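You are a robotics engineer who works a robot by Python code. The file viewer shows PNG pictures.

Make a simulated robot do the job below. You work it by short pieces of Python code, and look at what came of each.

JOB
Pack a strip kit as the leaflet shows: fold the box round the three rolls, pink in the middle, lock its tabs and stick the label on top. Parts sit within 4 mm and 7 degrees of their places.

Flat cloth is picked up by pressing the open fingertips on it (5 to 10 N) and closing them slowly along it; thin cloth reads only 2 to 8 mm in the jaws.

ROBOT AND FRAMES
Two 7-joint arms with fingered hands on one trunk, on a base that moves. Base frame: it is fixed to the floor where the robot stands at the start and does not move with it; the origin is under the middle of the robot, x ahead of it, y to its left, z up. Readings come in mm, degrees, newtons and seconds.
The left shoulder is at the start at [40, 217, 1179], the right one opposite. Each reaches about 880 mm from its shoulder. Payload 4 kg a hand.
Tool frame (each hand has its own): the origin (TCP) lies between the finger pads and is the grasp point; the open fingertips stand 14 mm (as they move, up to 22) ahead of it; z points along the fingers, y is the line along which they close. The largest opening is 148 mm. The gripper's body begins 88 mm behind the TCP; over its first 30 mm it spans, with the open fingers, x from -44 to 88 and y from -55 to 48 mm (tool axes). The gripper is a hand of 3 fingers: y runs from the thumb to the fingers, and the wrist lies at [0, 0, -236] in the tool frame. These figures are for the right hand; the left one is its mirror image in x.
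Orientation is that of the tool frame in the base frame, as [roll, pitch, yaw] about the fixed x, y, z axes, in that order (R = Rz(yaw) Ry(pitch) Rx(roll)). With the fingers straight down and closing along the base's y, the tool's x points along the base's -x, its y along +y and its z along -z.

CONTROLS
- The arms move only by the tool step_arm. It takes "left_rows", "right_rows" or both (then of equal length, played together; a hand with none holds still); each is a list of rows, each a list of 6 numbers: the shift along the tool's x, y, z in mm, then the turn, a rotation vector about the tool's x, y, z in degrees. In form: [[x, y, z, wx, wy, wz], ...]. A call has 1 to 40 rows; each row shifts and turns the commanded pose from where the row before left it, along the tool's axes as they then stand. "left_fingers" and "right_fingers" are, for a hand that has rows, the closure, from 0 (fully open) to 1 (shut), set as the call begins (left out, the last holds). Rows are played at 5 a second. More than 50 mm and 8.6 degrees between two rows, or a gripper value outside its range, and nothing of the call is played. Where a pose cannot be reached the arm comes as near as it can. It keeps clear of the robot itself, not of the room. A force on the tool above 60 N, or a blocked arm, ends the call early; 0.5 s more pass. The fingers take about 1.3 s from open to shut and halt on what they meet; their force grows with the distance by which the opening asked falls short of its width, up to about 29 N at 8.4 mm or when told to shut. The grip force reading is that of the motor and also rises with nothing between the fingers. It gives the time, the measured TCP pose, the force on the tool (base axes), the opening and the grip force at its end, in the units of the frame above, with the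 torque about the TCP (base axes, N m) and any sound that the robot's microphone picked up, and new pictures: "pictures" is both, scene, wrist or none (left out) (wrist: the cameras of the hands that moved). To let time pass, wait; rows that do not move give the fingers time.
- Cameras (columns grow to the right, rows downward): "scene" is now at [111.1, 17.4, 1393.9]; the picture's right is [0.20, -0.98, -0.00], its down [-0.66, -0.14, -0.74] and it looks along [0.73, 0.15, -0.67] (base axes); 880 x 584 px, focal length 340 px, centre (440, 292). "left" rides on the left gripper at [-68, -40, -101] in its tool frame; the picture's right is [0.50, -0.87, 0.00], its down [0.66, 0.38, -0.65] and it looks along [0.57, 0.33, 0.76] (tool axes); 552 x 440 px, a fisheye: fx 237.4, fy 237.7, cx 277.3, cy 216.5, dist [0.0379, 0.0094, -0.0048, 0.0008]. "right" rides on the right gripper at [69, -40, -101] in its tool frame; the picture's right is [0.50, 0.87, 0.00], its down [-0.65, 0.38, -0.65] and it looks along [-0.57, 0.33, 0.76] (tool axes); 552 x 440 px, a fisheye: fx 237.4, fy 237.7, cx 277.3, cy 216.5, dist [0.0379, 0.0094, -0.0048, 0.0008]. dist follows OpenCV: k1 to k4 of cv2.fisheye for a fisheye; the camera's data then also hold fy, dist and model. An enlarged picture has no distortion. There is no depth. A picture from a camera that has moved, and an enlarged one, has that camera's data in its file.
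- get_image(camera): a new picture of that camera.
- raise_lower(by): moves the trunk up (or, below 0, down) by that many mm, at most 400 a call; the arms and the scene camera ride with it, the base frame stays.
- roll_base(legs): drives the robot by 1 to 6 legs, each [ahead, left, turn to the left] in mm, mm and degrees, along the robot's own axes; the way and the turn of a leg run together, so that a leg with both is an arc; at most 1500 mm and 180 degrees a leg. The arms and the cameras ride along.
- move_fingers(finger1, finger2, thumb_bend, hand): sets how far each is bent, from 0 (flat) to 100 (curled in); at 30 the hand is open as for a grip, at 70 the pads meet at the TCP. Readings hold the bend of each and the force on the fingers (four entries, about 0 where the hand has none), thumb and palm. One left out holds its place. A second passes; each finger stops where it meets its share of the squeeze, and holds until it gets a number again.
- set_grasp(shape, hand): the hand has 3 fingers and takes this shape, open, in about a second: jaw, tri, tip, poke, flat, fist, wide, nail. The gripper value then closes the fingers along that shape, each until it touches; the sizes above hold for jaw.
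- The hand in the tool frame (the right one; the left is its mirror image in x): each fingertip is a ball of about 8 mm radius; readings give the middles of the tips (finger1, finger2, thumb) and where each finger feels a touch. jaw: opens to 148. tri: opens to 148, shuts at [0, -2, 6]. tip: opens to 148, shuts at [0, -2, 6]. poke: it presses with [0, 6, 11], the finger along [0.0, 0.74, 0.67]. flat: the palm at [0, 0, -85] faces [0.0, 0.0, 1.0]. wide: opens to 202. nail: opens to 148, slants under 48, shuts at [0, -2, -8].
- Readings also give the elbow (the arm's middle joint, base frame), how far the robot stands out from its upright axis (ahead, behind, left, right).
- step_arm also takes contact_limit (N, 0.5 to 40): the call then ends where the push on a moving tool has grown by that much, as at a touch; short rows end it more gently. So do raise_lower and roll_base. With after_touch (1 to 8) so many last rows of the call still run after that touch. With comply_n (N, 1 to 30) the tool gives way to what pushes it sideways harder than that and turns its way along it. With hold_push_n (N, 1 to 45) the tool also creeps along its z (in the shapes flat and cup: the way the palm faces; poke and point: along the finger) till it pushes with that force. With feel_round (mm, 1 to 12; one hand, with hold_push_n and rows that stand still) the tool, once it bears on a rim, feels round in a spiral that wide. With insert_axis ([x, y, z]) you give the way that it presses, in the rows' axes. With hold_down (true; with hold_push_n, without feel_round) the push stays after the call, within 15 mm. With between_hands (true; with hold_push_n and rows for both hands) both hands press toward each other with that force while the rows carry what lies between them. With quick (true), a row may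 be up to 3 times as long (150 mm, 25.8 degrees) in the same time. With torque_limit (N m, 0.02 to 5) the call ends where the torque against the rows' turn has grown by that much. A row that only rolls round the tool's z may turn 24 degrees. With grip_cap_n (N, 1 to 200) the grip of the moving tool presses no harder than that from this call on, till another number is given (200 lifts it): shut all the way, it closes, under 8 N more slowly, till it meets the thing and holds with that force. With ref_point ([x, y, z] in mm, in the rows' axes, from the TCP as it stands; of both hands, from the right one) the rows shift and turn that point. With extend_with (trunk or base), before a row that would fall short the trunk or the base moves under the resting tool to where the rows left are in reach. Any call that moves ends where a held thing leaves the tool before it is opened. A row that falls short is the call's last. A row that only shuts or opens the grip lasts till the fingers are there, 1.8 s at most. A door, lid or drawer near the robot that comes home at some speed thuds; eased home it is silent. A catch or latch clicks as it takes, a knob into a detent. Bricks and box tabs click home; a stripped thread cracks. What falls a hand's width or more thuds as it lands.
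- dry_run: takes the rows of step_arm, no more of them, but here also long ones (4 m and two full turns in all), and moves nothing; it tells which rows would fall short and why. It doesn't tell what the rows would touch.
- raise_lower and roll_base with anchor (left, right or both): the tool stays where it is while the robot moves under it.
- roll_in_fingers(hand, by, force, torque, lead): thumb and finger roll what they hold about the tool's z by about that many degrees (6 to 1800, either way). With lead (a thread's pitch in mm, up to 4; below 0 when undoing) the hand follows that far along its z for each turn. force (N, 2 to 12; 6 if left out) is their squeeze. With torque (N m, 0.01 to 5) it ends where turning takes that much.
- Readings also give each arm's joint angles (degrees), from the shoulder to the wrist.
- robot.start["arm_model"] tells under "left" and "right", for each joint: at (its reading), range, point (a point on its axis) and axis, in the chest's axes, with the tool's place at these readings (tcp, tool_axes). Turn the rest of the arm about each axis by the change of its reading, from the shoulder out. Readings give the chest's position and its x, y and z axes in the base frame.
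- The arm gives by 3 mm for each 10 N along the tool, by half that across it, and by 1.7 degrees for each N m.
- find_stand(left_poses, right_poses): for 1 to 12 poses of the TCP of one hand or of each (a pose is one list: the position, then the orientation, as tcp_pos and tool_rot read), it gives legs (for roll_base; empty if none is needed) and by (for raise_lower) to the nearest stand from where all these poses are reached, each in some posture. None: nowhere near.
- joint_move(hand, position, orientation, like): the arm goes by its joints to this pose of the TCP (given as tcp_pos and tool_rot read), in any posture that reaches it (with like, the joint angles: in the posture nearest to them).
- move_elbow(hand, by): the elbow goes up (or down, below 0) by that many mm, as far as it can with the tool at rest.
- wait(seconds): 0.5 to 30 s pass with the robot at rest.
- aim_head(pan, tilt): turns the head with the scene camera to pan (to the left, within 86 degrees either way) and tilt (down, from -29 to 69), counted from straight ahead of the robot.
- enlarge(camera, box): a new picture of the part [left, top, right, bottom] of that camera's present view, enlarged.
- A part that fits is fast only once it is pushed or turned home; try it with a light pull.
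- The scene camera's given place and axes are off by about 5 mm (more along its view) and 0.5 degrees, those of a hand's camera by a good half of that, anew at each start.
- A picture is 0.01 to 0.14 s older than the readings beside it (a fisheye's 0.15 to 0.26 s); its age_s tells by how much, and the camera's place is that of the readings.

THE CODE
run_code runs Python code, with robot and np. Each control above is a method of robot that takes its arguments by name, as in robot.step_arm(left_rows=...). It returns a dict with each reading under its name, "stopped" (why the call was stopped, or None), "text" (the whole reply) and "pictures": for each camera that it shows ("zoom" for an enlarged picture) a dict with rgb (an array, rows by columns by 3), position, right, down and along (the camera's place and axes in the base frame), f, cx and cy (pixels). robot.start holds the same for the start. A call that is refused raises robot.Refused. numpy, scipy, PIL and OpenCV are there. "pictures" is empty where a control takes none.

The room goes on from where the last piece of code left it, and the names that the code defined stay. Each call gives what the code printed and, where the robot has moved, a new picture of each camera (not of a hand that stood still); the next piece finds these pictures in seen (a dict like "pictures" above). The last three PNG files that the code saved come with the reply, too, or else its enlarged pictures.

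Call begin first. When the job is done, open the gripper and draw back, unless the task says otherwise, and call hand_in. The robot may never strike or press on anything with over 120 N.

Request:
begin()

```text
The code runs in /workdir/runs/start0.
time: 0.0
left_tcp_pos: [534.6, 205.2, 1025.0]
left_tool_rot: [-180.0, -0.1, -180.0]
left_wrist_force: [-0.1, -0.3, -0.7]
left_torque: [-0.02, 0.02, 0.02]
left_grip_width: 148.1
left_finger_force: 0.1
left_shape: jaw
left_bend: [30.0, 30.0, 30.0]
left_finger forces: [0.1, 0.0, 0.0, 0.1, 0.0, 0.1]
left_fingertips: [[-71.3, 41.3, 5.8], [71.2, 41.7, 5.9], [-0.9, -82.9, 5.9]]
left_joint angles: [102.2, 37.2, -93.7, 91.3, -118.1, 114.3, -73.6]
left_elbow: [341.8, 410.9, 1241.7]
right_tcp_pos: [408.2, -197.3, 1087.1]
right_tool_rot: [179.9, -0.1, 180.0]
right_wrist_force: [0.1, 0.5, -0.5]
right_torque: [0.03, 0.01, 0.01]
right_grip_width: 148.0
right_finger_force: 0.0
right_shape: jaw
right_bend: [30.0, 30.0, 30.0]
right_finger forces: [0.0, 0.0, 0.1, 0.0, 0.0, 0.0]
right_fingertips: [[71.1, 41.1, 6.1], [-70.6, 40.6, 6.2], [0.0, -82.1, 5.6]]
right_joint angles: [100.3, 43.9, -74.2, 118.0, -122.7, 135.1, 117.2]
right_elbow: [317.2, -447.2, 1237.5]
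trunk travel left (down, up): [-350.0, 156.0]
robot x, y, heading: [0.1, -1.7, -0.0]
stands out: [629.0, 276.0, 483.0, 520.0]
chest position: [5.5, 0.1, 1177.7]
chest axes: [[1.0, 0.0, -0.0047], [0.0, 1.0, 0.0001], [0.0047, -0.0001, 1.0]]
head pan, tilt: [11.7, 41.9]
at 0 s; pictures: scene, right, left
```

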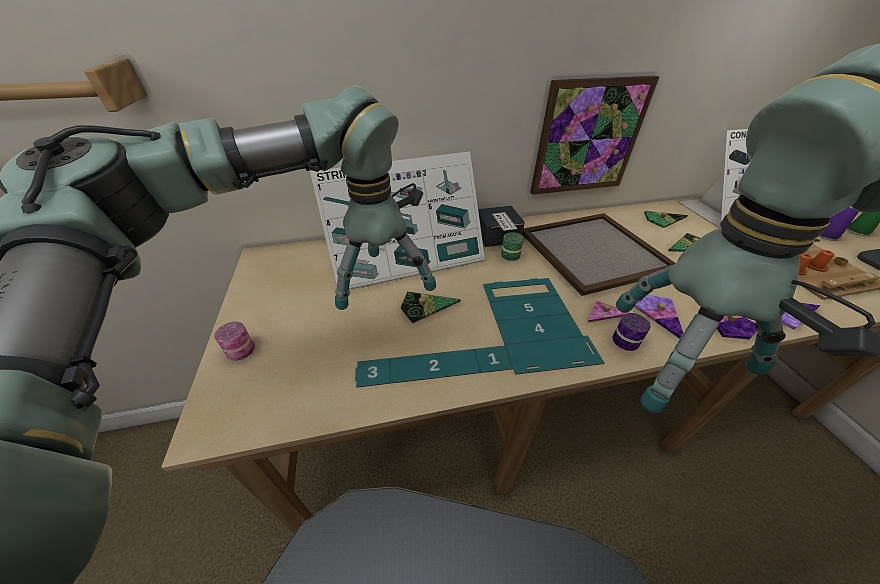

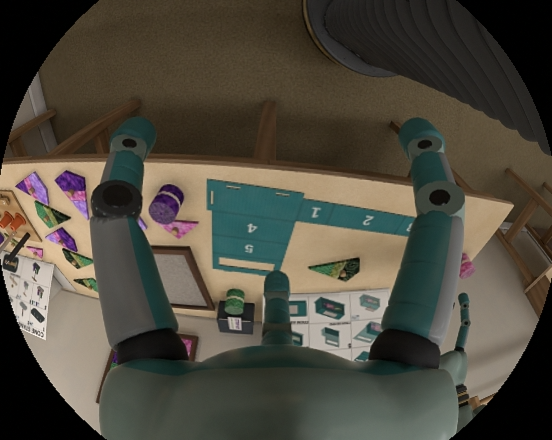

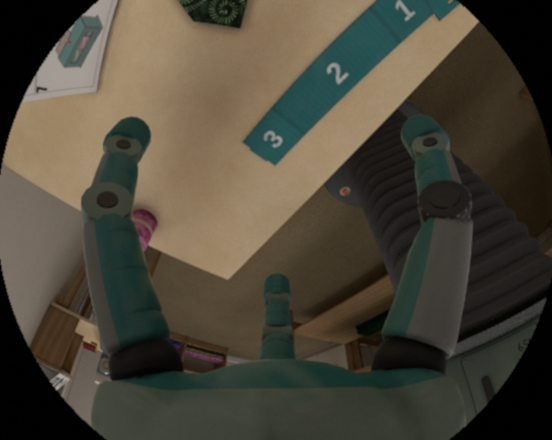

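```python
import numpy as np
from PIL import Image
print(robot.start.keys())
print(robot.start['arm_model'])
print({k:v for k,v in robot.start['pictures']['scene'].items() if k!='rgb'})
r=robot.enlarge(camera='scene',box=[300,140,500,300])
Image.fromarray(r['pictures']['zoom']['rgb']).save('a.png')
r=robot.enlarge(camera='scene',box=[450,250,660,400])
Image.fromarray(r['pictures']['zoom']['rgb']).save('b.png')
print({k:v for k,v in r['pictures']['zoom'].items() if k!='rgb'})
r=robot.enlarge(camera='scene',box=[460,190,560,270])
Image.fromarray(r['pictures']['zoom']['rgb']).save('c.png')
print(r['text'])
```

```text
dict_keys(['stopped', 'text', 'time', 'left_tcp_pos', 'left_tool_rot', 'left_wrist_force', 'left_torque', 'left_grip_width', 'left_finger_force', 'left_shape', 'left_bend', 'left_finger forces', 'left_fingertips', 'left_joint angles', 'left_elbow', 'right_tcp_pos', 'right_tool_rot', 'right_wrist_force', 'right_torque', 'right_grip_width', 'right_finger_force', 'right_shape', 'right_bend', 'right_finger forces', 'right_fingertips', 'right_joint angles', 'right_elbow', 'trunk travel left (down, up)', 'robot x, y, heading', 'stands out', 'chest position', 'chest axes', 'head pan, tilt', 'pictures', 'arm_model'])
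{'left': {'at': [102.2, 37.17, -93.69, 91.29, -118.14, 114.31, -73.64], 'range': [[-66.0, 170.0], [-23.0, 147.0], [-147.0, 147.0], [2.0, 144.0], [-164.0, 164.0], [-164.0, 164.0], [-172.0, 172.0]], 'point': [[34.5, 146.5, 1.0], [34.5, 216.7, 1.0], [119.8, 282.9, 19.8], [336.8, 413.4, 65.8], [412.6, 359.2, 76.7], [523.0, 206.4, 88.7], [523.5, 206.4, 33.7]], 'axis': [[0.0, -1.0, 0.0001], [-0.2159, 0.0001, 0.9764], [-0.7781, -0.6042, -0.172], [0.1775, 0.0512, -0.9828], [-0.5849, 0.8087, -0.0635], [0.2393, 0.831, 0.5021], [-0.0084, 0.0001, 1.0]], 'slides': [False, False, False, False, False, False, False], 'tcp': [525.0, 206.4, -147.0], 'tool_axes': [[-1.0, -0.0005, -0.0084], [-0.0005, 1.0, -0.0001], [0.0084, -0.0001, -1.0]]}, 'right': {'at': [100.34, 43.9, -74.17, 117.99, -122.66, 135.11, 117.22], 'range': [[-66.0, 170.0], [-23.0, 147.0], [-147.0, 147.0], [2.0, 144.0], [-164.0, 164.0], [-164.0, 164.0], [-172.0, 172.0]], 'point': [[34.5, -146.3, 1.0], [34.5, -216.5, 1.0], [112.1, -292.4, 15.5], [311.4, -448.9, 61.2], [356.7, -374.2, 95.4], [394.9, -197.1, 148.8], [395.4, -197.1, 93.8]], 'axis': [[0.0, -1.0, 0.0001], [0.1841, -0.0001, -0.9829], [0.7082, -0.6934, 0.1327], [-0.363, -0.1965, 0.9108], [0.2023, 0.9376, 0.2829], [-0.3922, 0.77, -0.5033], [0.0082, 0.0002, -1.0]], 'slides': [False, False, False, False, False, False, False], 'tcp': [396.8, -197.0, -86.8], 'tool_axes': [[-1.0, -0.0003, -0.0082], [-0.0003, 1.0, 0.0002], [0.0082, 0.0002, -1.0]]}}
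{'position': array([ 111.1,   17.4, 1393.9]), 'right': array([ 0.203 , -0.9792, -0.001 ]), 'down': array([-0.6571, -0.1355, -0.7416]), 'along': array([ 0.726 ,  0.1512, -0.6709]), 'f': 339.5, 'cx': 440.0, 'cy': 292.0, 'age_s': 0.02}
{'position': array([ 111.1,   17.4, 1393.9]), 'right': array([ 0.203 , -0.9792, -0.001 ]), 'down': array([-0.6571, -0.1355, -0.7416]), 'along': array([ 0.726 ,  0.1512, -0.6709]), 'f': 1321.7, 'cx': -7.7, 'cy': 163.5, 'age_s': 0.02}
7.30 times; it has an f, cx and cy of its own
at 0 s; pictures: a.png, b.png, c.png
```

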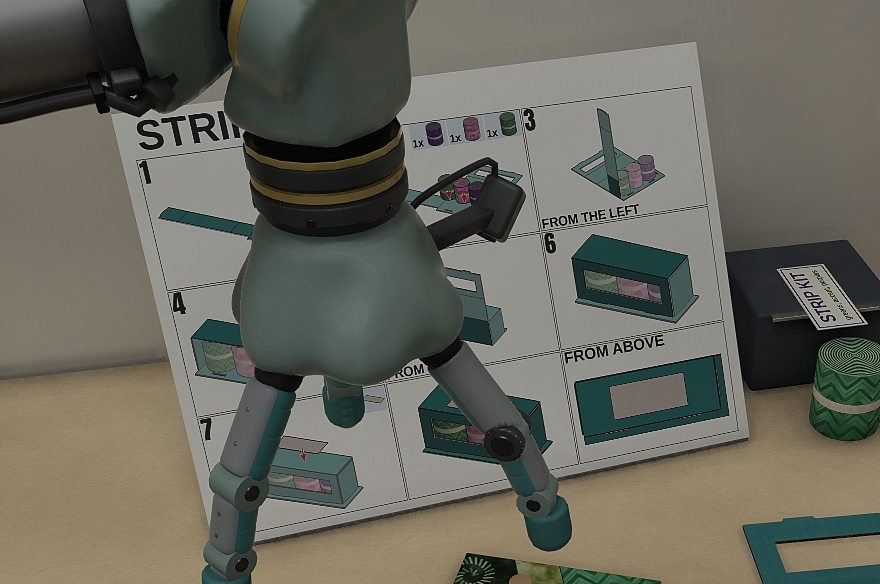

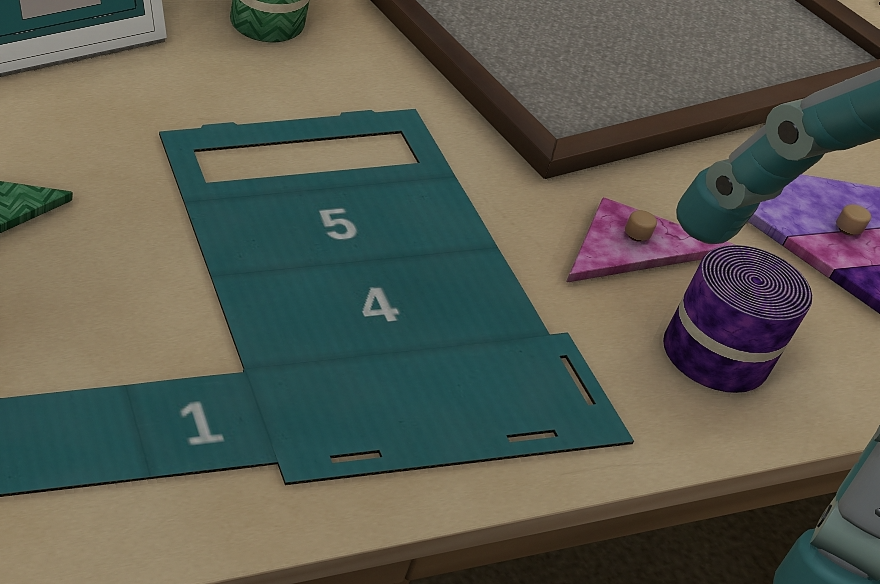

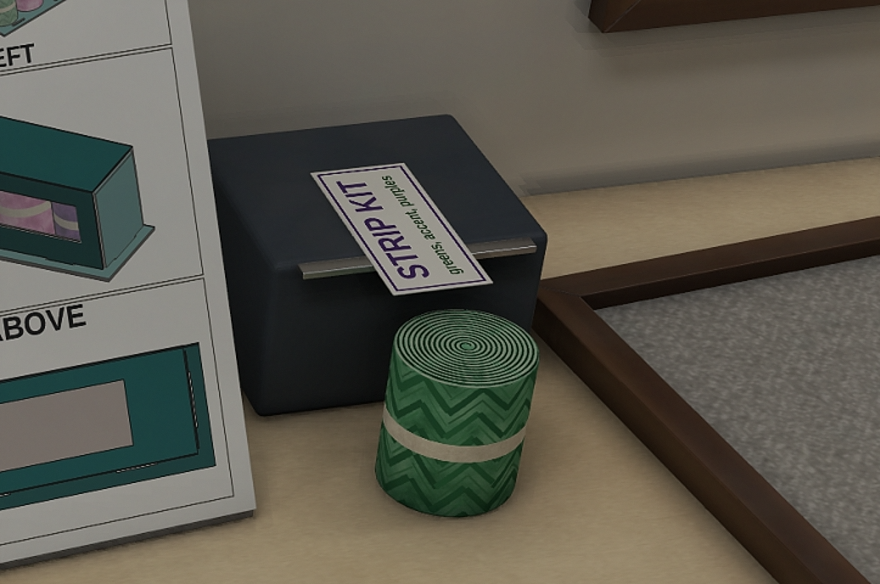

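```python
from scipy.spatial.transform import Rotation as Rot
import cv2, time
np.set_printoptions(precision=1,suppress=True,linewidth=160)
S=dict(robot.start)
def upd(r):
    for k,v in r.items():
        if k!='pictures': S[k]=v
    return r
def RR(rpy): return Rot.from_euler('xyz',rpy,degrees=True).as_matrix()
def rpy(R): return Rot.from_matrix(R).as_euler('xyz',degrees=True)
def pose(h): return np.array(S[h+'_tcp_pos'],float), RR(S[h+'_tool_rot'])
def Rz(a): return Rot.from_euler('z',a,degrees=True).as_matrix()
def Ry(a): return Rot.from_euler('y',a,degrees=True).as_matrix()
def Rx(a): return Rot.from_euler('x',a,degrees=True).as_matrix()
DOWN=RR([180,0,180])
def rows_to(p0,R0,p1,R1,step=30,astep=7,n=None):
    rv=Rot.from_matrix(R0.T@R1).as_rotvec()
    if n is None:
        n=int(max(1,np.ceil(np.linalg.norm(p1-p0)/step),np.ceil(np.degrees(np.linalg.norm(rv))/astep)))
    rows=[];R=R0.copy()
    for i in range(n):
        d=R.T@((p1-p0)/n)
        rows.append([*map(float,d),*map(float,np.degrees(rv/n))])
        R=R@Rot.from_rotvec(rv/n).as_matrix()
    return rows
def path_rows(h,wps,step=30,astep=7):
    p,R=pose(h);rows=[]
    for w in wps:
        p1=np.array(w[0],float);R1=R if w[1] is None else w[1]
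        rows+=rows_to(p,R,p1,R1,step,astep);p,R=p1,R1
    return rows
def brief(r,h):
    print(h,'t',r.get('time'),'pos',np.array(r[h+'_tcp_pos']),'rot',np.array(r[h+'_tool_rot']),'F',np.array(r[h+'_wrist_force']),'w',r[h+'_grip_width'],'gf',r[h+'_finger_force'],'stop',r['stopped'], 'snd',r.get('sound'))
def go(h,p,R=None,step=30,astep=7,f=None,quiet=False,**kw):
    return gop(h,[(p,R)],step,astep,f,quiet,**kw)
def gop(h,wps,step=30,astep=7,f=None,quiet=False,**kw):
    rows=path_rows(h,wps,step,astep)
    for i in range(0,len(rows),40):
        a={h+'_rows':rows[i:i+40]}
        if f is not None: a[h+'_fingers']=f
        r=upd(robot.step_arm(**a,**kw))
        if r['stopped']: break
    if not quiet: brief(r,h)
    return r
def dry(h,wps,step=40,astep=8):
    rows=path_rows(h,wps,step,astep)
    if len(rows)>40: rows=path_rows(h,wps,200,30)
    r=robot.dry_run(**{h+'_rows':rows}); print(r['text']); return r
def save(pic,name): Image.fromarray(pic['rgb']).save(name)
def zoom(cam,box,name=None):
    r=robot.enlarge(camera=cam,box=[int(b) for b in box]);p=r['pictures']['zoom']
    if name: save(p,name)
    return p
def ray(pic,u,v):
    if pic.get('model') and 'fish' in str(pic.get('model')):
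        K=np.array([[pic['f'],0,pic['cx']],[0,pic.get('fy',pic['f']),pic['cy']],[0,0,1.]])
        x,y=cv2.fisheye.undistortPoints(np.array([[[u,v]]],float),K,np.array(pic['dist'],float))[0,0]
    else:
        x=(u-pic['cx'])/pic['f'];y=(v-pic['cy'])/pic.get('fy',pic['f'])
    d=np.array(pic['right'])*x+np.array(pic['down'])*y+np.array(pic['along'])
    return np.array(pic['position'],float),d/np.linalg.norm(d)
def onz(pic,u,v,z):
    o,d=ray(pic,u,v);return o+d*(z-o[2])/d[2]
def proj(pic,P):
    q=np.array(P,float)-np.array(pic['position'])
    c=np.array([q@pic['right'],q@pic['down'],q@pic['along']])
    if pic.get('model') and 'fish' in str(pic.get('model')):
        rr=np.hypot(c[0],c[1]);th=np.arctan2(rr,c[2]);k=pic['dist']
        td=th*(1+k[0]*th**2+k[1]*th**4+k[2]*th**6+k[3]*th**8)
        return np.array([pic['cx']+pic['f']*td*c[0]/rr,pic['cy']+pic.get('fy',pic['f'])*td*c[1]/rr])
    return np.array([pic['cx']+pic['f']*c[0]/c[2],pic['cy']+pic.get('fy',pic['f'])*c[1]/c[2]])
def tri(obs):
    A=np.zeros((3,3));b=np.zeros(3)
    rs=[ray(*o) for o in obs]
    for o,d in rs:
        M=np.eye(3)-np.outer(d,d);A+=M;b+=M@o
    P=np.linalg.solve(A,b)
    return P,[float(np.linalg.norm(np.cross(P-o,d))) for o,d in rs]
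print({k:v for k,v in robot.start['pictures']['left'].items() if k!='rgb'})
r=go('left',[470,440,1080])
print(r['text'])
zoom('scene',[305,145,495,295],'a.png')
zoom('scene',[305,155,405,235],'b.png')
zoom('scene',[390,145,490,225],'c.png')
```

```text
{'position': array([ 603.7,  166.5, 1125.7]), 'right': array([-0.5, -0.9,  0. ]), 'down': array([-0.7,  0.4,  0.7]), 'along': array([-0.6,  0.3, -0.8]), 'f': 237.4, 'cx': 277.3, 'cy': 216.5, 'fy': 237.7, 'dist': array([ 0.,  0., -0.,  0.]), 'model': 'fisheye', 'age_s': 0.168}
left t 3.1 pos [ 468.4  443.5 1081.6] rot [-180.    -0.1 -180. ] F [-0.4  0.  -0.5] w 148.1 gf 0.1 stop None snd None
time: 3.1
left_tcp_pos: [468.4, 443.5, 1081.6]
left_tool_rot: [-180.0, -0.1, -180.0]
left_wrist_force: [-0.4, 0.0, -0.5]
left_torque: [0.01, 0.02, 0.01]
left_grip_width: 148.1
left_finger_force: 0.1
left_shape: jaw
left_bend: [30.0, 30.0, 30.0]
left_finger forces: [0.1, 0.1, 0.0, 0.1, 0.0, 0.0]
left_fingertips: [[-71.3, 41.3, 5.8], [71.2, 41.7, 5.9], [-0.9, -82.9, 5.9]]
left_joint angles: [119.4, 64.1, -106.3, 90.3, -121.0, 124.6, -108.0]
left_elbow: [205.7, 532.5, 1262.6]
right_tcp_pos: [407.2, -196.1, 1087.2]
right_tool_rot: [179.9, -0.1, 180.0]
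right_wrist_force: [-0.1, 0.8, -0.3]
right_torque: [-0.02, -0.01, 0.01]
right_grip_width: 148.0
right_finger_force: 0.0
right_shape: jaw
right_bend: [30.0, 30.0, 30.0]
right_finger forces: [0.0, 0.0, 0.0, 0.0, 0.0, 0.0]
right_fingertips: [[71.1, 41.1, 6.1], [-70.6, 40.6, 6.2], [0.0, -82.1, 5.6]]
right_joint angles: [100.3, 43.9, -74.3, 117.8, -122.7, 135.1, 117.0]
right_elbow: [317.2, -447.2, 1237.5]
left joints allow a turn about the tool's z of: [70.0, -300.0]
trunk travel left (down, up): [-350.0, 156.0]
robot x, y, heading: [0.1, -1.7, -0.0]
stands out: [564.0, 276.0, 602.0, 519.0]
chest position: [4.3, -0.0, 1178.1]
chest axes: [[1.0, 0.0, -0.0041], [0.0, 1.0, -0.0008], [0.0041, 0.0008, 1.0]]
head pan, tilt: [11.7, 41.9]
at 3 s; pictures: scene, left, a.png, b.png, c.png
```

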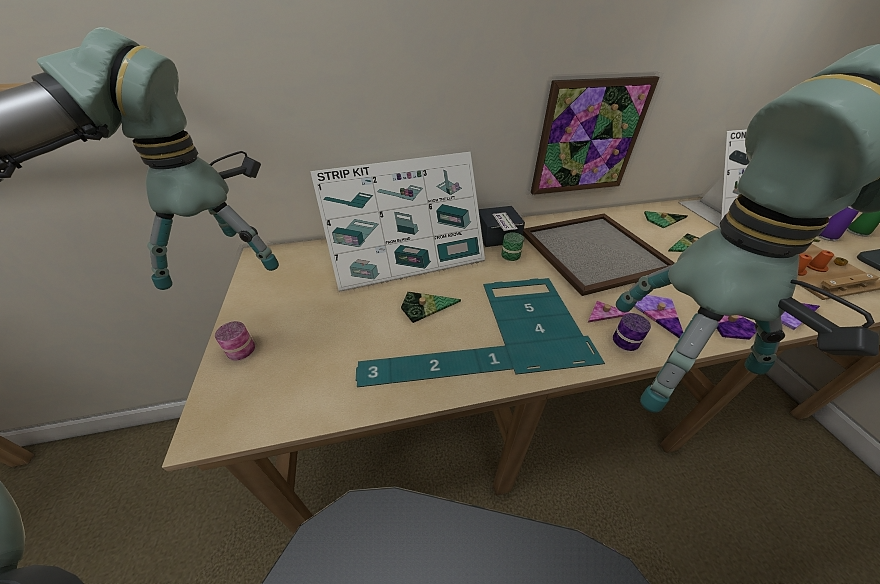

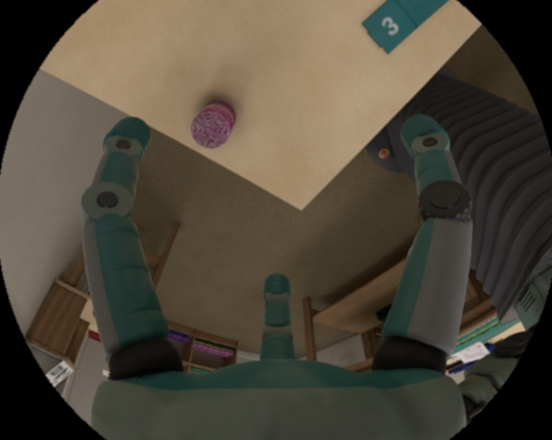

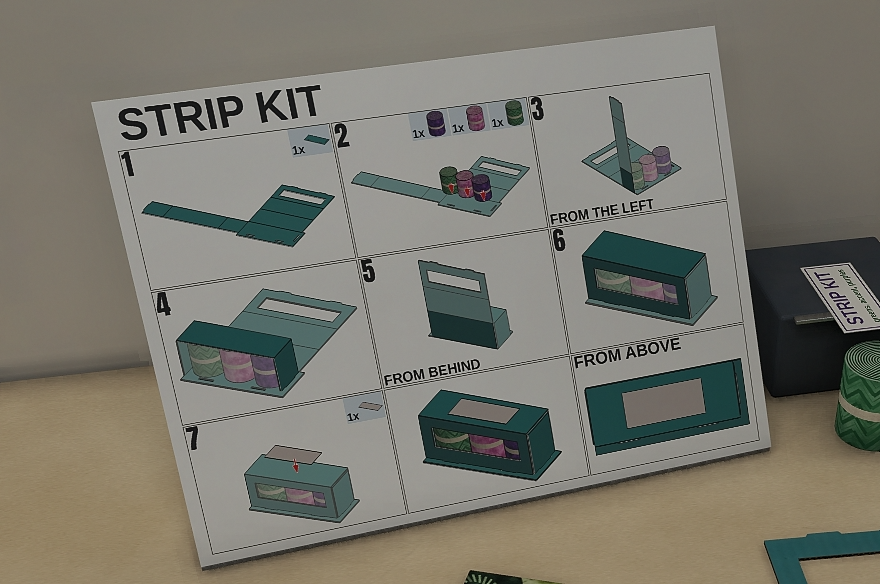

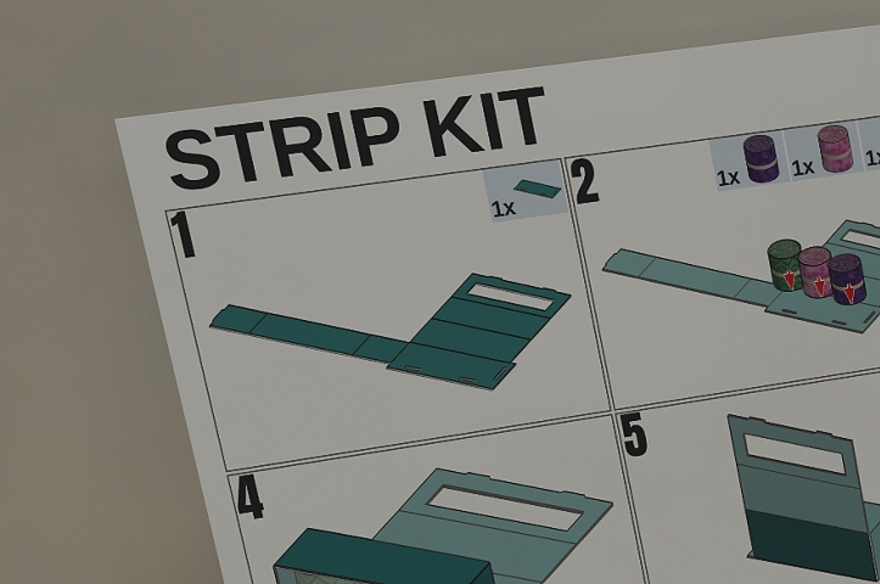

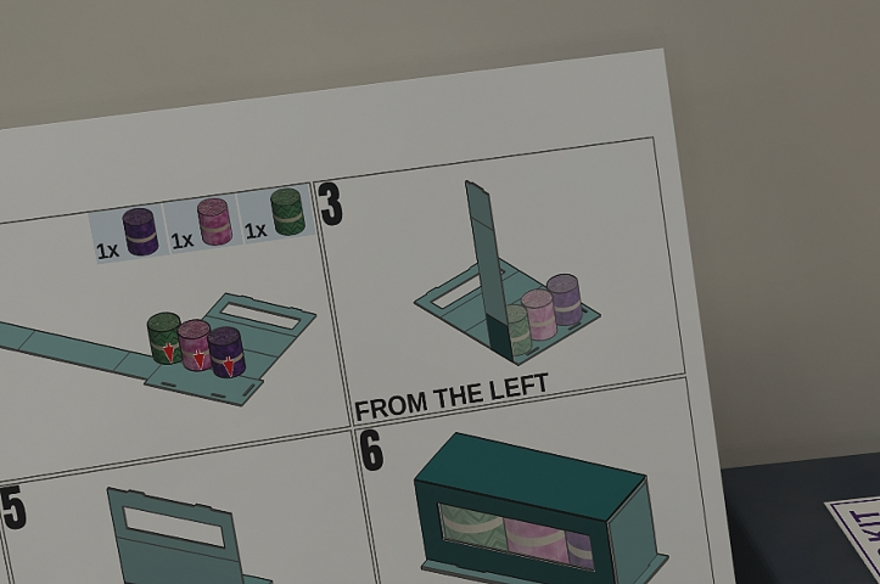

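```python
zoom('scene',[325,205,425,255],'a.png')
zoom('scene',[405,195,490,270],'b.png')
zoom('scene',[335,235,445,290],'c.png')
```

```text
at 3 s; pictures: a.png, b.png, c.png
```

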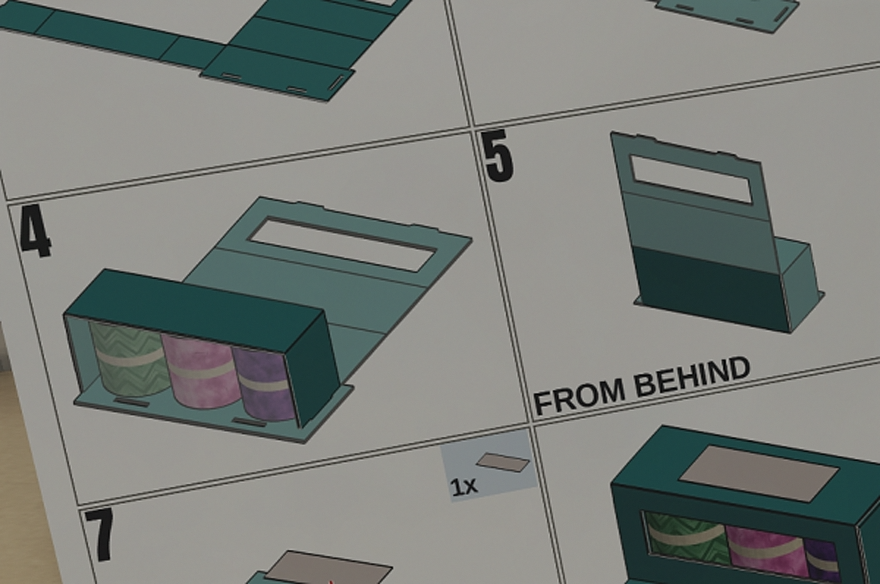

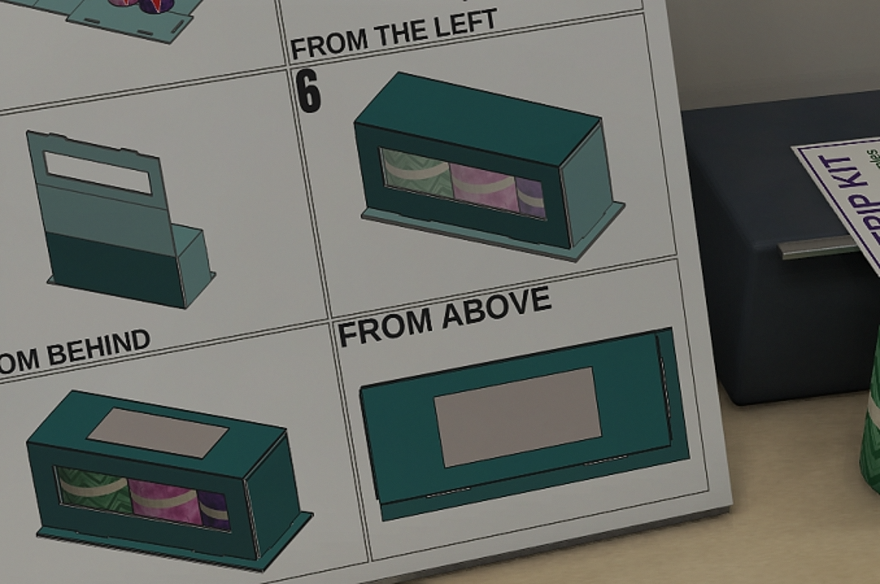

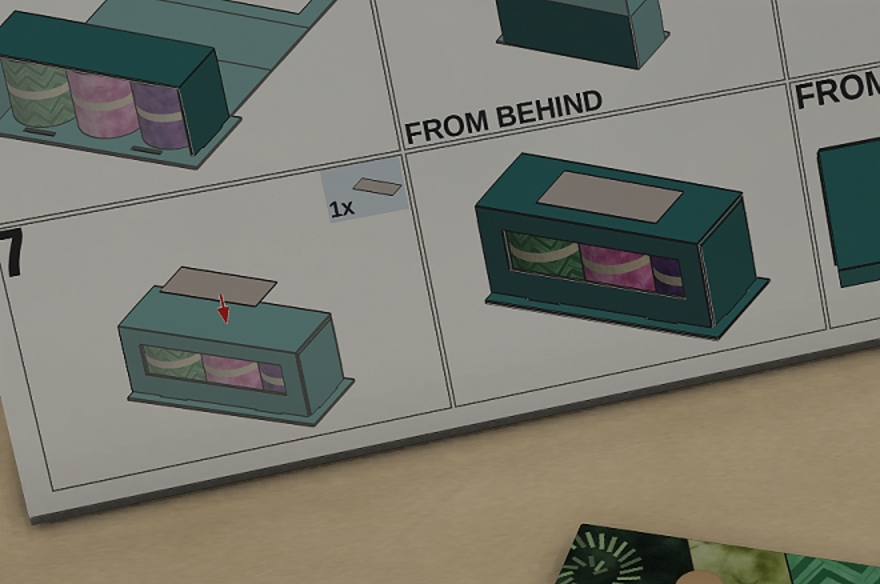

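```python
sc0=robot.start['pictures']['scene'];l0=robot.start['pictures']['left'];r0=robot.start['pictures']['right'];l1=seen['left']
print(tri([(sc0,163,467),(l0,229,279),(l1,301,210),(r0,515,205)]))
print(tri([(sc0,357,386),(l0,276,165),(l1,388,53)]))
print(tri([(sc0,605,363),(r0,207,179)]))
zA=zoom('scene',[470,265,620,385],'a.png')
zB=zoom('scene',[345,320,525,400],'b.png')
zC=zoom('scene',[200,305,280,375],'c.png')
```

```text
(array([238.4, 516.5, 796.2]), [1.6019752321733385, 0.8682042573897073, 0.8082046750856489, 1.8948526387290419])
(array([450. , 256.3, 797.8]), [2.749937890810453, 1.0565608835053348, 3.007192508265929])
(array([ 609.7, -236.9,  798.7]), [2.965749498002681, 2.9657494980026793])
at 3 s; pictures: a.png, b.png, c.png
```

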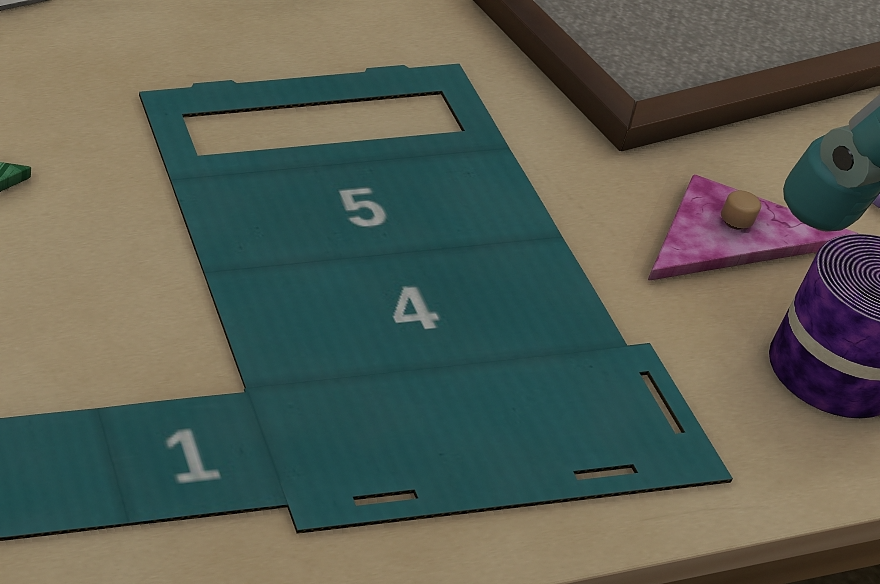

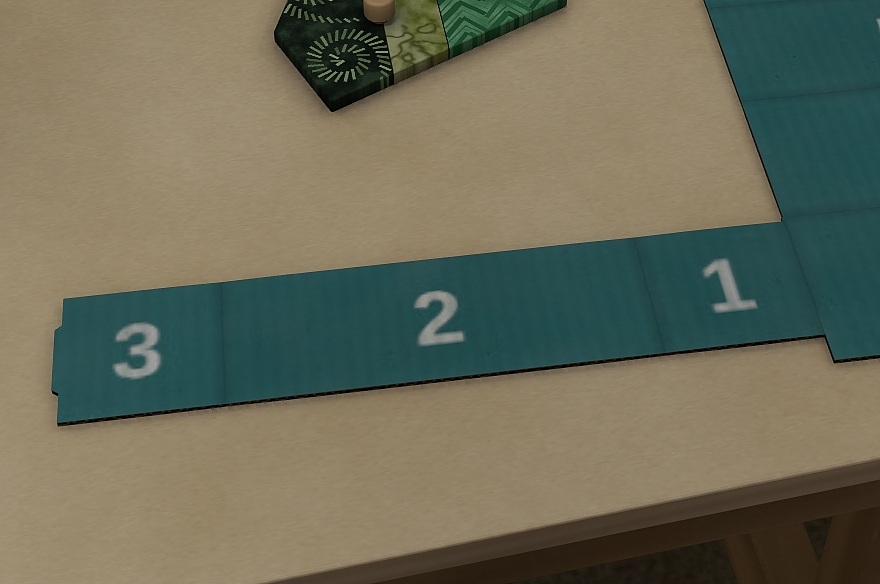

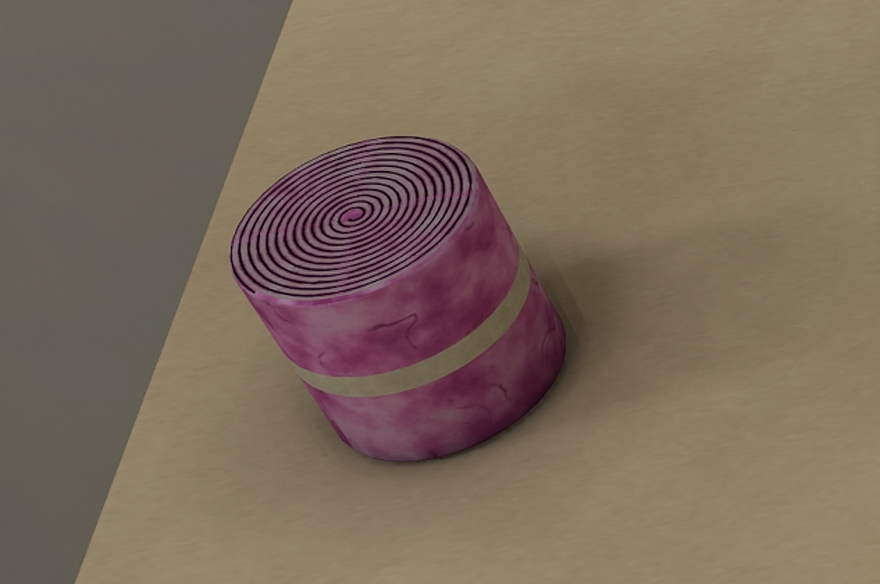

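```python
zt=799
ptsA={'baseFL':(297,531),'baseFR':(732,479),'baseBR':(650,344),'baseBL':(246,389),'p4BR0':(627,346),'c45L':(205,272),'c45R':(562,237),'c56L':(173,179),'c56R':(508,148),'endL':(139,92),'endR':(459,64),
'tab1a':(193,84),'tab1b':(233,80),'tab2a':(366,69),'tab2b':(406,65),'s1a':(354,497),'s1b':(415,490),'s1c':(418,498),'s1d':(356,505),'s2a':(573,472),'s2b':(633,465),'s2c':(638,472),'s2d':(577,480),'s3a':(639,373),'s3b':(649,372),'s3c':(686,432),'s3d':(676,433),
'c01F':(288,506),'c01B':(245,392),'c12F':(129,522),'c12B':(100,409),'wBL':(182,114),'wBR':(442,91),'wFR':(466,130),'wFL':(197,156)}
PA={k:onz(zA,*v,zt) for k,v in ptsA.items()}
ptsB={'c23B':(221,283),'c23F':(225,404),'e3B':(64,299),'e3F':(57,424),'t3B':(55,330),'t3F':(52,391),'c12B_':(636,238),'c12F_':(664,353),'c01F_':(825,335)}
PA.update({k:onz(zB,*v,zt) for k,v in ptsB.items()})
O=PA['baseBL'];ex=PA['c01F']-PA['e3F'];ex/=np.linalg.norm(ex);ey=np.cross([0,0,1],ex)
print(O,ex*100,np.degrees(np.arctan2(ex[1],ex[0])))
for k,v in PA.items(): print(k,v,np.array([(v-O)@ex,(v-O)@ey]))
for H in (55,60,64): print('pink',H,onz(zC,353,215,797+H), onz(zC,231,250,797+H),onz(zC,476,178,797+H))
print('table edge',onz(sc0,163,467,797),onz(sc0,600,383,797),onz(sc0,243,248,797),onz(sc0,700,196,797))
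print('purple',onz(sc0,634,322,857),'green',onz(sc0,513,237,857))
```

```text
[611.9 -25.5 799. ] [ 33.1 -94.4   0. ] -70.66117766609139
baseFL [539.2 -51.5 799. ] [  0.5 -77.2]
baseFR [ 604.7 -236.   799. ] [196.2 -76.6]
baseBR [ 677.6 -209.7  799. ] [195.6   1. ]
baseBL [611.9 -25.5 799. ] [0. 0.]
p4BR0 [ 674.1 -199.   799. ] [184.3   1.2]
c45L [681.5  -1.1 799. ] [ 0.  73.7]
c45R [ 741.8 -174.5  799. ] [183.6  73.2]
c56L [744.3  20.6 799. ] [  0.4 140.2]
c56R [ 804.3 -151.4  799. ] [182.4 139.8]
endL [809.9  45.6 799. ] [ -1.5 210.4]
endR [ 870.6 -128.   799. ] [182.3 210.1]
tab1a [822.8  17.  799. ] [ 29.7 213. ]
tab1b [830.8  -4.5 799. ] [ 52.6 213.4]
tab2a [855.5 -76.8 799. ] [129.1 212.8]
tab2b [863.6 -98.8 799. ] [152.5 213.2]
s1a [561.7 -74.9 799. ] [ 30.  -63.8]
s1b [ 570.7 -100.7  799. ] [ 57.3 -63.8]
s1c [ 566.7 -101.9  799. ] [ 57.1 -67.9]
s1d [557.7 -75.8 799. ] [ 29.5 -67.9]
s2a [ 594.4 -168.4  799. ] [129.1 -63.8]
s2b [ 603.7 -194.5  799. ] [156.8 -63.8]
s2c [ 600.2 -196.3  799. ] [157.3 -67.6]
s2d [ 590.4 -169.8  799. ] [129.  -68.1]
s3a [ 658.3 -202.8  799. ] [182.6 -14.9]
s3b [ 659.9 -207.3  799. ] [187.5 -15. ]
s3c [ 627.2 -219.6  799. ] [188.2 -49.9]
s3d [ 625.8 -215.2  799. ] [183.6 -49.8]
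c01F [551.2 -47.2 799. ] [  0.4 -64.5]
c01B [610.1 -25.2 799. ] [-0.9 -1.6]
c12F [529.2  18.7 799. ] [-69.1 -63.4]
c12B [586.9  38.5 799. ] [-68.7  -2.4]
wBL [796.4  20.7 799. ] [ 17.5 189.4]
wBR [ 844.8 -118.1  799. ] [164.5 189. ]
wFR [ 814.4 -130.   799. ] [165.6 156.5]
wFL [764.5   9.8 799. ] [ 17.2 155.6]
c23B [525.3 214.1 799. ] [-254.8   -2.4]
c23F [467.1 193.5 799. ] [-254.7  -64.2]
e3B [503.2 278.5 799. ] [-322.8   -1.9]
e3F [444.2 257.8 799. ] [-322.9  -64.5]
t3B [487.2 276.1 799. ] [-325.9  -17.8]
t3F [458.4 265.8 799. ] [-325.7  -48.4]
c12B_ [587.1  38.6 799. ] [-68.7  -2.2]
c12F_ [528.6  19.2 799. ] [-69.7 -63.8]
c01F_ [551.7 -47.2 799. ] [  0.5 -64.1]
pink 55 [487.3 551.1 852. ] [470.8 573.4 852. ] [504.9 528.4 852. ]
pink 60 [483.8 546.2 857. ] [467.5 568.3 857. ] [501.2 523.7 857. ]
pink 64 [481.1 542.3 861. ] [464.9 564.2 861. ] [498.3 520.  861. ]
table edge [236.8 516.7 797. ] [ 553.9 -220.4  797. ] [831.9 783.5 797. ] [1490.1 -706.7  797. ]
purple [ 682.2 -288.8  857. ] green [964.8 -19.  857. ]
at 3 s; pictures: none, as the robot has not moved
```

```python
n=np.array([0.919,0.395,0]);t=np.array([0.395,-0.919,0])
for uv in [(503,493),(668,450),(797,417),(290,497)]:
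    P=onz(sc0,*uv,0);print(uv,P,P@n,P@t)
print('box base t',PA['baseFL']@t,PA['baseFR']@t, 'green',np.array([962,-19,0])@n,np.array([962,-19,0])@t,'pink',np.array([481,542,0])@n,np.array([481,542,0])@t)
zD=zoom('scene',[460,190,560,270])
for uv in [(310,172),(404,163),(494,283),(393,295)]:
    print([onz(zD,*uv,z) for z in (860,880)])
print('disp bottom',onz(zD,260,415,797),'top', [onz(zD,278,268,z) for z in (860,870,880)])
for yaw in (0,90,180,270):
    R=Rz(20+yaw)@DOWN
    r=robot.find_stand(right_poses=[[962,-19,840,*rpy(R)],[600,-130,840,*rpy(R)]]);print(yaw,r['text'])
    r=robot.find_stand(left_poses=[[962,-19,840,*rpy(R)],[600,-130,840,*rpy(R)]]);print(yaw,r['text'])
```

```text
(503, 493) [ 581.5 -121.6    0. ] 486.34688290025764 341.4692456857166
(668, 450) [ 874.1 -763.3    0. ] 501.7701926633974 1046.7736480608396
(797, 417) [ 1140. -1352.     0.] 513.6087726077295 1692.7406113912132
(290, 497) [409.7 643.2   0. ] 630.5410138783487 -429.24272277477405
box base t 260.33872862075214 455.6871307549472 green 876.5730000000001 397.451 pink 656.129 -308.103
[array([1082.8,   52.5,  860. ]), array([1046.4,   51.3,  880. ])]
[array([1098.9,   13.3,  860. ]), array([1061.9,   13.5,  880. ])]
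[array([1007.8,  -28.6,  860. ]), array([974.1, -26.8, 880. ])]
[array([990.3,  10.8, 860. ]), array([957.4,  11.1, 880. ])]
disp bottom [987.8  58.4 797. ] top [array([1001.5,   58.1,  860. ]), array([984.8,  57.4, 870. ]), array([968.1,  56.7, 880. ])]
0 legs: [[225.0, 75.0, 0.0], [0.0, 0.0, 60.0]]
by: -300.0
0 legs: [[225.0, 0.0, 0.0], [0.0, 0.0, -60.0]]
by: 0.0
90 legs: [[225.0, 75.0, 0.0], [0.0, 0.0, 60.0]]
by: -300.0
90 legs: [[225.0, 0.0, 0.0], [0.0, 0.0, -60.0]]
by: 0.0
180 legs: [[225.0, 75.0, 0.0], [0.0, 0.0, 60.0]]
by: -300.0
180 legs: [[225.0, 0.0, 0.0], [0.0, 0.0, -60.0]]
by: 0.0
270 legs: [[225.0, 75.0, 0.0], [0.0, 0.0, 60.0]]
by: -300.0
270 legs: [[225.0, 0.0, 0.0], [0.0, 0.0, -60.0]]
by: 0.0
at 3 s; pictures: scene, 016_zoom.png
```

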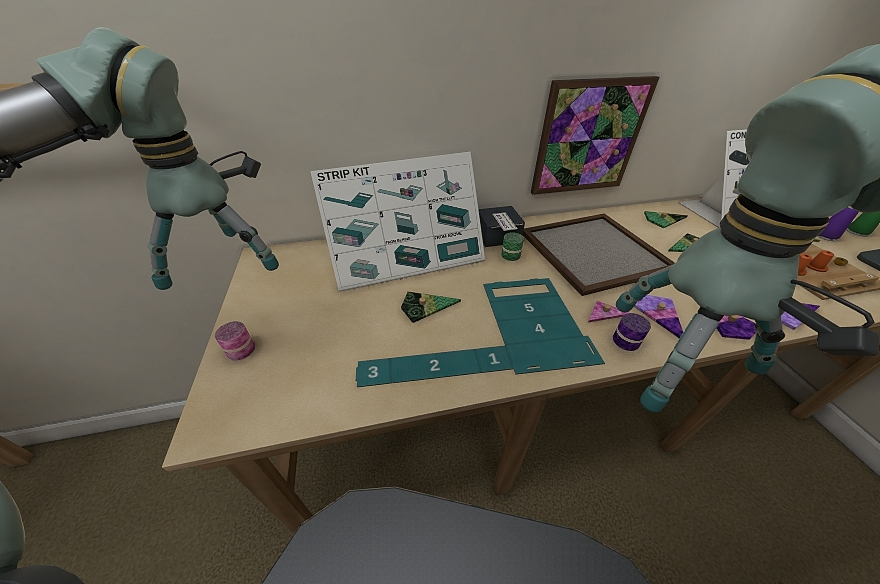

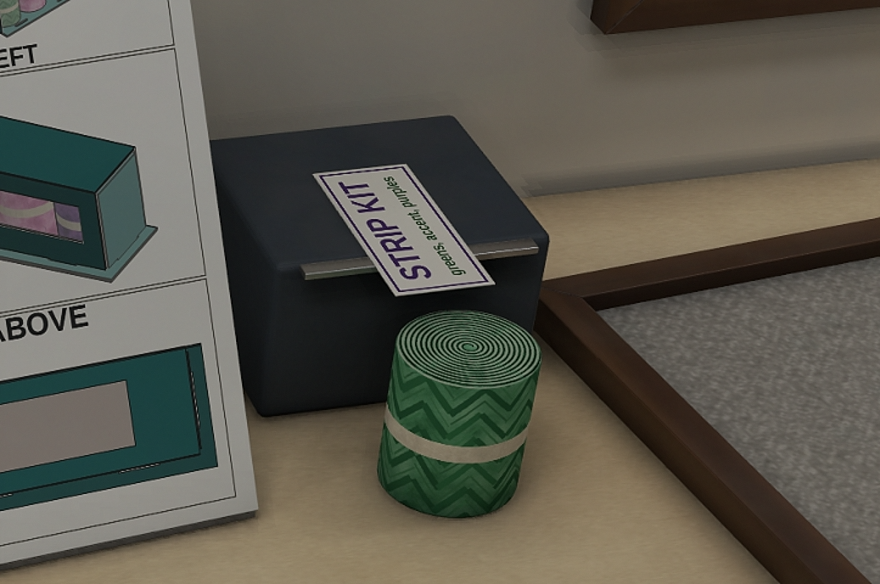

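```python
def fing(h,f,n=1,**kw):
    r=upd(robot.step_arm(**{h+'_rows':[[0]*6]*n,h+'_fingers':f},**kw));return r
HT={}
for sh in ['jaw','tri','tip','nail']:
    upd(robot.set_grasp(shape=sh,hand='left'))
    HT[sh]=[]
    for f in [0,0.2,0.4,0.5,0.6,0.7,0.8,0.9,1.0]:
        r=fing('left',f,2)
        HT[sh].append((f,r['left_grip_width'],r['left_fingertips'],r['left_bend']))
        print(sh,f,r['left_grip_width'],r['left_fingertips'],r['left_bend'],r['left_finger_force'])
        if sh=='nail' and f in(0.5,0.8): zoom('scene',[130,170,290,300],f'n{f}.png')
        if sh=='jaw' and f in(0.6,): zoom('scene',[130,170,290,300],f'j{f}.png')
```

```text
jaw 0 148.1 [[-71.3, 41.3, 5.8], [71.2, 41.7, 5.9], [-0.9, -82.9, 5.9]] [30.0, 30.0, 30.0] 0.0
jaw 0.2 117.6 [[-57.1, 33.0, 6.0], [57.4, 32.6, 6.6], [0.3, -67.5, 5.8]] [39.0, 39.0, 39.0] 0.0
jaw 0.4 88.2 [[-44.5, 25.8, 5.8], [44.1, 26.1, 6.1], [0.1, -51.8, 6.1]] [46.0, 46.0, 46.0] 0.1
jaw 0.5 74.5 [[-38.9, 22.8, 5.8], [39.0, 23.2, 5.6], [0.3, -45.2, 5.8]] [50.0, 50.0, 50.0] 0.2
jaw 0.6 58.3 [[-31.7, 18.3, 6.5], [31.9, 18.7, 5.7], [0.1, -37.1, 5.8]] [55.0, 54.0, 54.0] 0.1
jaw 0.7 43.5 [[-26.1, 15.0, 6.1], [25.0, 15.1, 6.2], [-0.9, -29.3, 6.6]] [58.0, 59.0, 58.0] 0.0
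jaw 0.8 28.9 [[-20.3, 10.7, 6.1], [19.5, 11.1, 6.1], [0.2, -22.9, 6.2]] [62.0, 63.0, 62.0] 0.1
jaw 0.9 15.3 [[-8.9, 5.0, 2.6], [8.8, 5.6, 2.8], [-0.2, -12.2, 3.9]] [70.0, 70.0, 66.0] 0.1
jaw 1.0 0.0 [[-4.6, 3.0, 5.1], [4.5, 3.3, 4.6], [0.4, -5.2, 4.9]] [71.0, 71.0, 70.0] 29.2
tri 0 147.2 [[-70.1, 40.8, 6.2], [70.8, 41.1, 5.9], [0.2, -82.0, 5.1]] [30.0, 30.0, 30.0] 0.0
tri 0.2 116.6 [[-57.9, 32.8, 5.4], [58.0, 32.5, 6.1], [0.2, -67.3, 6.1]] [38.0, 38.0, 39.0] 0.1
tri 0.4 88.4 [[-45.2, 26.2, 6.0], [44.7, 26.3, 5.3], [-0.3, -52.0, 5.5]] [46.0, 46.0, 46.0] 0.1
tri 0.5 73.3 [[-39.6, 23.4, 6.8], [37.7, 22.4, 5.7], [-0.3, -45.0, 5.7]] [50.0, 50.0, 51.0] 0.0
tri 0.6 59.1 [[-32.7, 18.4, 6.2], [32.0, 19.4, 6.1], [-0.5, -37.2, 6.2]] [54.0, 54.0, 54.0] 0.0
tri 0.7 43.5 [[-25.2, 13.7, 6.0], [26.2, 15.0, 5.5], [0.4, -30.1, 5.2]] [59.0, 58.0, 58.0] 0.0
tri 0.8 29.6 [[-18.7, 11.3, 6.6], [18.6, 10.0, 6.1], [0.6, -23.6, 6.2]] [62.0, 62.0, 62.0] 0.1
tri 0.9 14.5 [[-11.6, 6.9, 5.8], [12.6, 6.7, 6.6], [0.7, -14.8, 6.1]] [67.0, 66.0, 66.0] 0.1
tri 1.0 0.0 [[-5.2, 2.9, 6.1], [4.8, 3.6, 7.2], [-0.5, -5.5, 4.9]] [71.0, 70.0, 70.0] 28.8
tip 0 146.3 [[-69.7, 41.0, 6.6], [71.2, 41.0, 5.7], [0.0, -81.9, 5.2]] [30.0, 30.0, 31.0] 0.1
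tip 0.2 112.9 [[-56.6, 33.2, 5.5], [58.7, 33.0, 6.5], [-0.4, -67.2, 6.3]] [39.0, 38.0, 40.0] 0.1
tip 0.4 88.1 [[-45.0, 25.5, 6.3], [45.5, 25.6, 5.8], [0.0, -52.7, 6.3]] [46.0, 46.0, 46.0] 0.2
tip 0.5 72.8 [[-38.9, 22.0, 6.3], [38.9, 21.8, 6.1], [0.1, -45.0, 6.3]] [50.0, 50.0, 51.0] 0.0
tip 0.6 57.8 [[-32.0, 18.3, 6.2], [31.9, 17.7, 5.4], [0.2, -36.9, 6.7]] [54.0, 54.0, 54.0] 0.1
tip 0.7 45.5 [[-26.2, 15.3, 5.7], [26.0, 14.0, 4.5], [-0.5, -30.0, 6.1]] [58.0, 58.0, 58.0] 0.1
tip 0.8 29.3 [[-18.3, 11.0, 4.7], [18.7, 11.4, 6.8], [-0.4, -21.2, 5.8]] [63.0, 63.0, 62.0] 0.1
tip 0.9 15.5 [[-12.5, 7.4, 6.1], [13.2, 7.7, 5.9], [0.8, -15.3, 6.2]] [66.0, 66.0, 65.0] 0.0
tip 1.0 0.0 [[-5.4, 2.3, 5.9], [4.6, 2.7, 6.0], [-0.2, -4.2, 5.3]] [71.0, 71.0, 70.0] 28.9
nail 0 147.7 [[-70.9, 40.9, 6.4], [71.0, 40.7, 5.7], [-0.2, -83.3, 5.6]] [30.0, 30.0, 30.0] 0.0
nail 0.2 116.4 [[-58.2, 33.6, 5.8], [58.6, 33.6, 6.1], [-0.3, -68.4, 6.0]] [38.0, 38.0, 39.0] 0.0
nail 0.4 88.9 [[-44.9, 25.9, 6.2], [44.2, 25.9, 6.1], [0.3, -51.7, 5.3]] [46.0, 46.0, 46.0] 0.1
nail 0.5 71.6 [[-38.7, 21.3, 5.9], [38.0, 21.1, 6.8], [-0.1, -44.1, 6.7]] [50.0, 51.0, 50.0] 0.1
nail 0.6 56.9 [[-31.9, 17.6, -1.9], [31.8, 19.9, -1.7], [-0.4, -36.9, -1.2]] [56.0, 56.0, 48.0] 0.0
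nail 0.7 42.5 [[-25.6, 14.2, -8.4], [25.3, 15.6, -7.9], [0.9, -30.2, -8.4]] [62.0, 62.0, 51.0] 0.1
nail 0.8 27.9 [[-19.9, 11.6, -8.1], [18.1, 11.2, -9.3], [0.2, -22.0, -7.7]] [68.0, 68.0, 55.0] 0.0
nail 0.9 14.5 [[-11.2, 6.5, -10.4], [10.8, 6.4, -9.6], [-0.1, -13.7, -9.3]] [73.0, 73.0, 59.0] 0.0
nail 1.0 0.0 [[-4.9, 2.6, -8.8], [6.1, 2.5, -9.1], [0.3, -4.4, -8.8]] [75.0, 75.0, 65.0] 29.1
at 52 s; pictures: scene, left, j0.6.png, n0.5.png, n0.8.png
```

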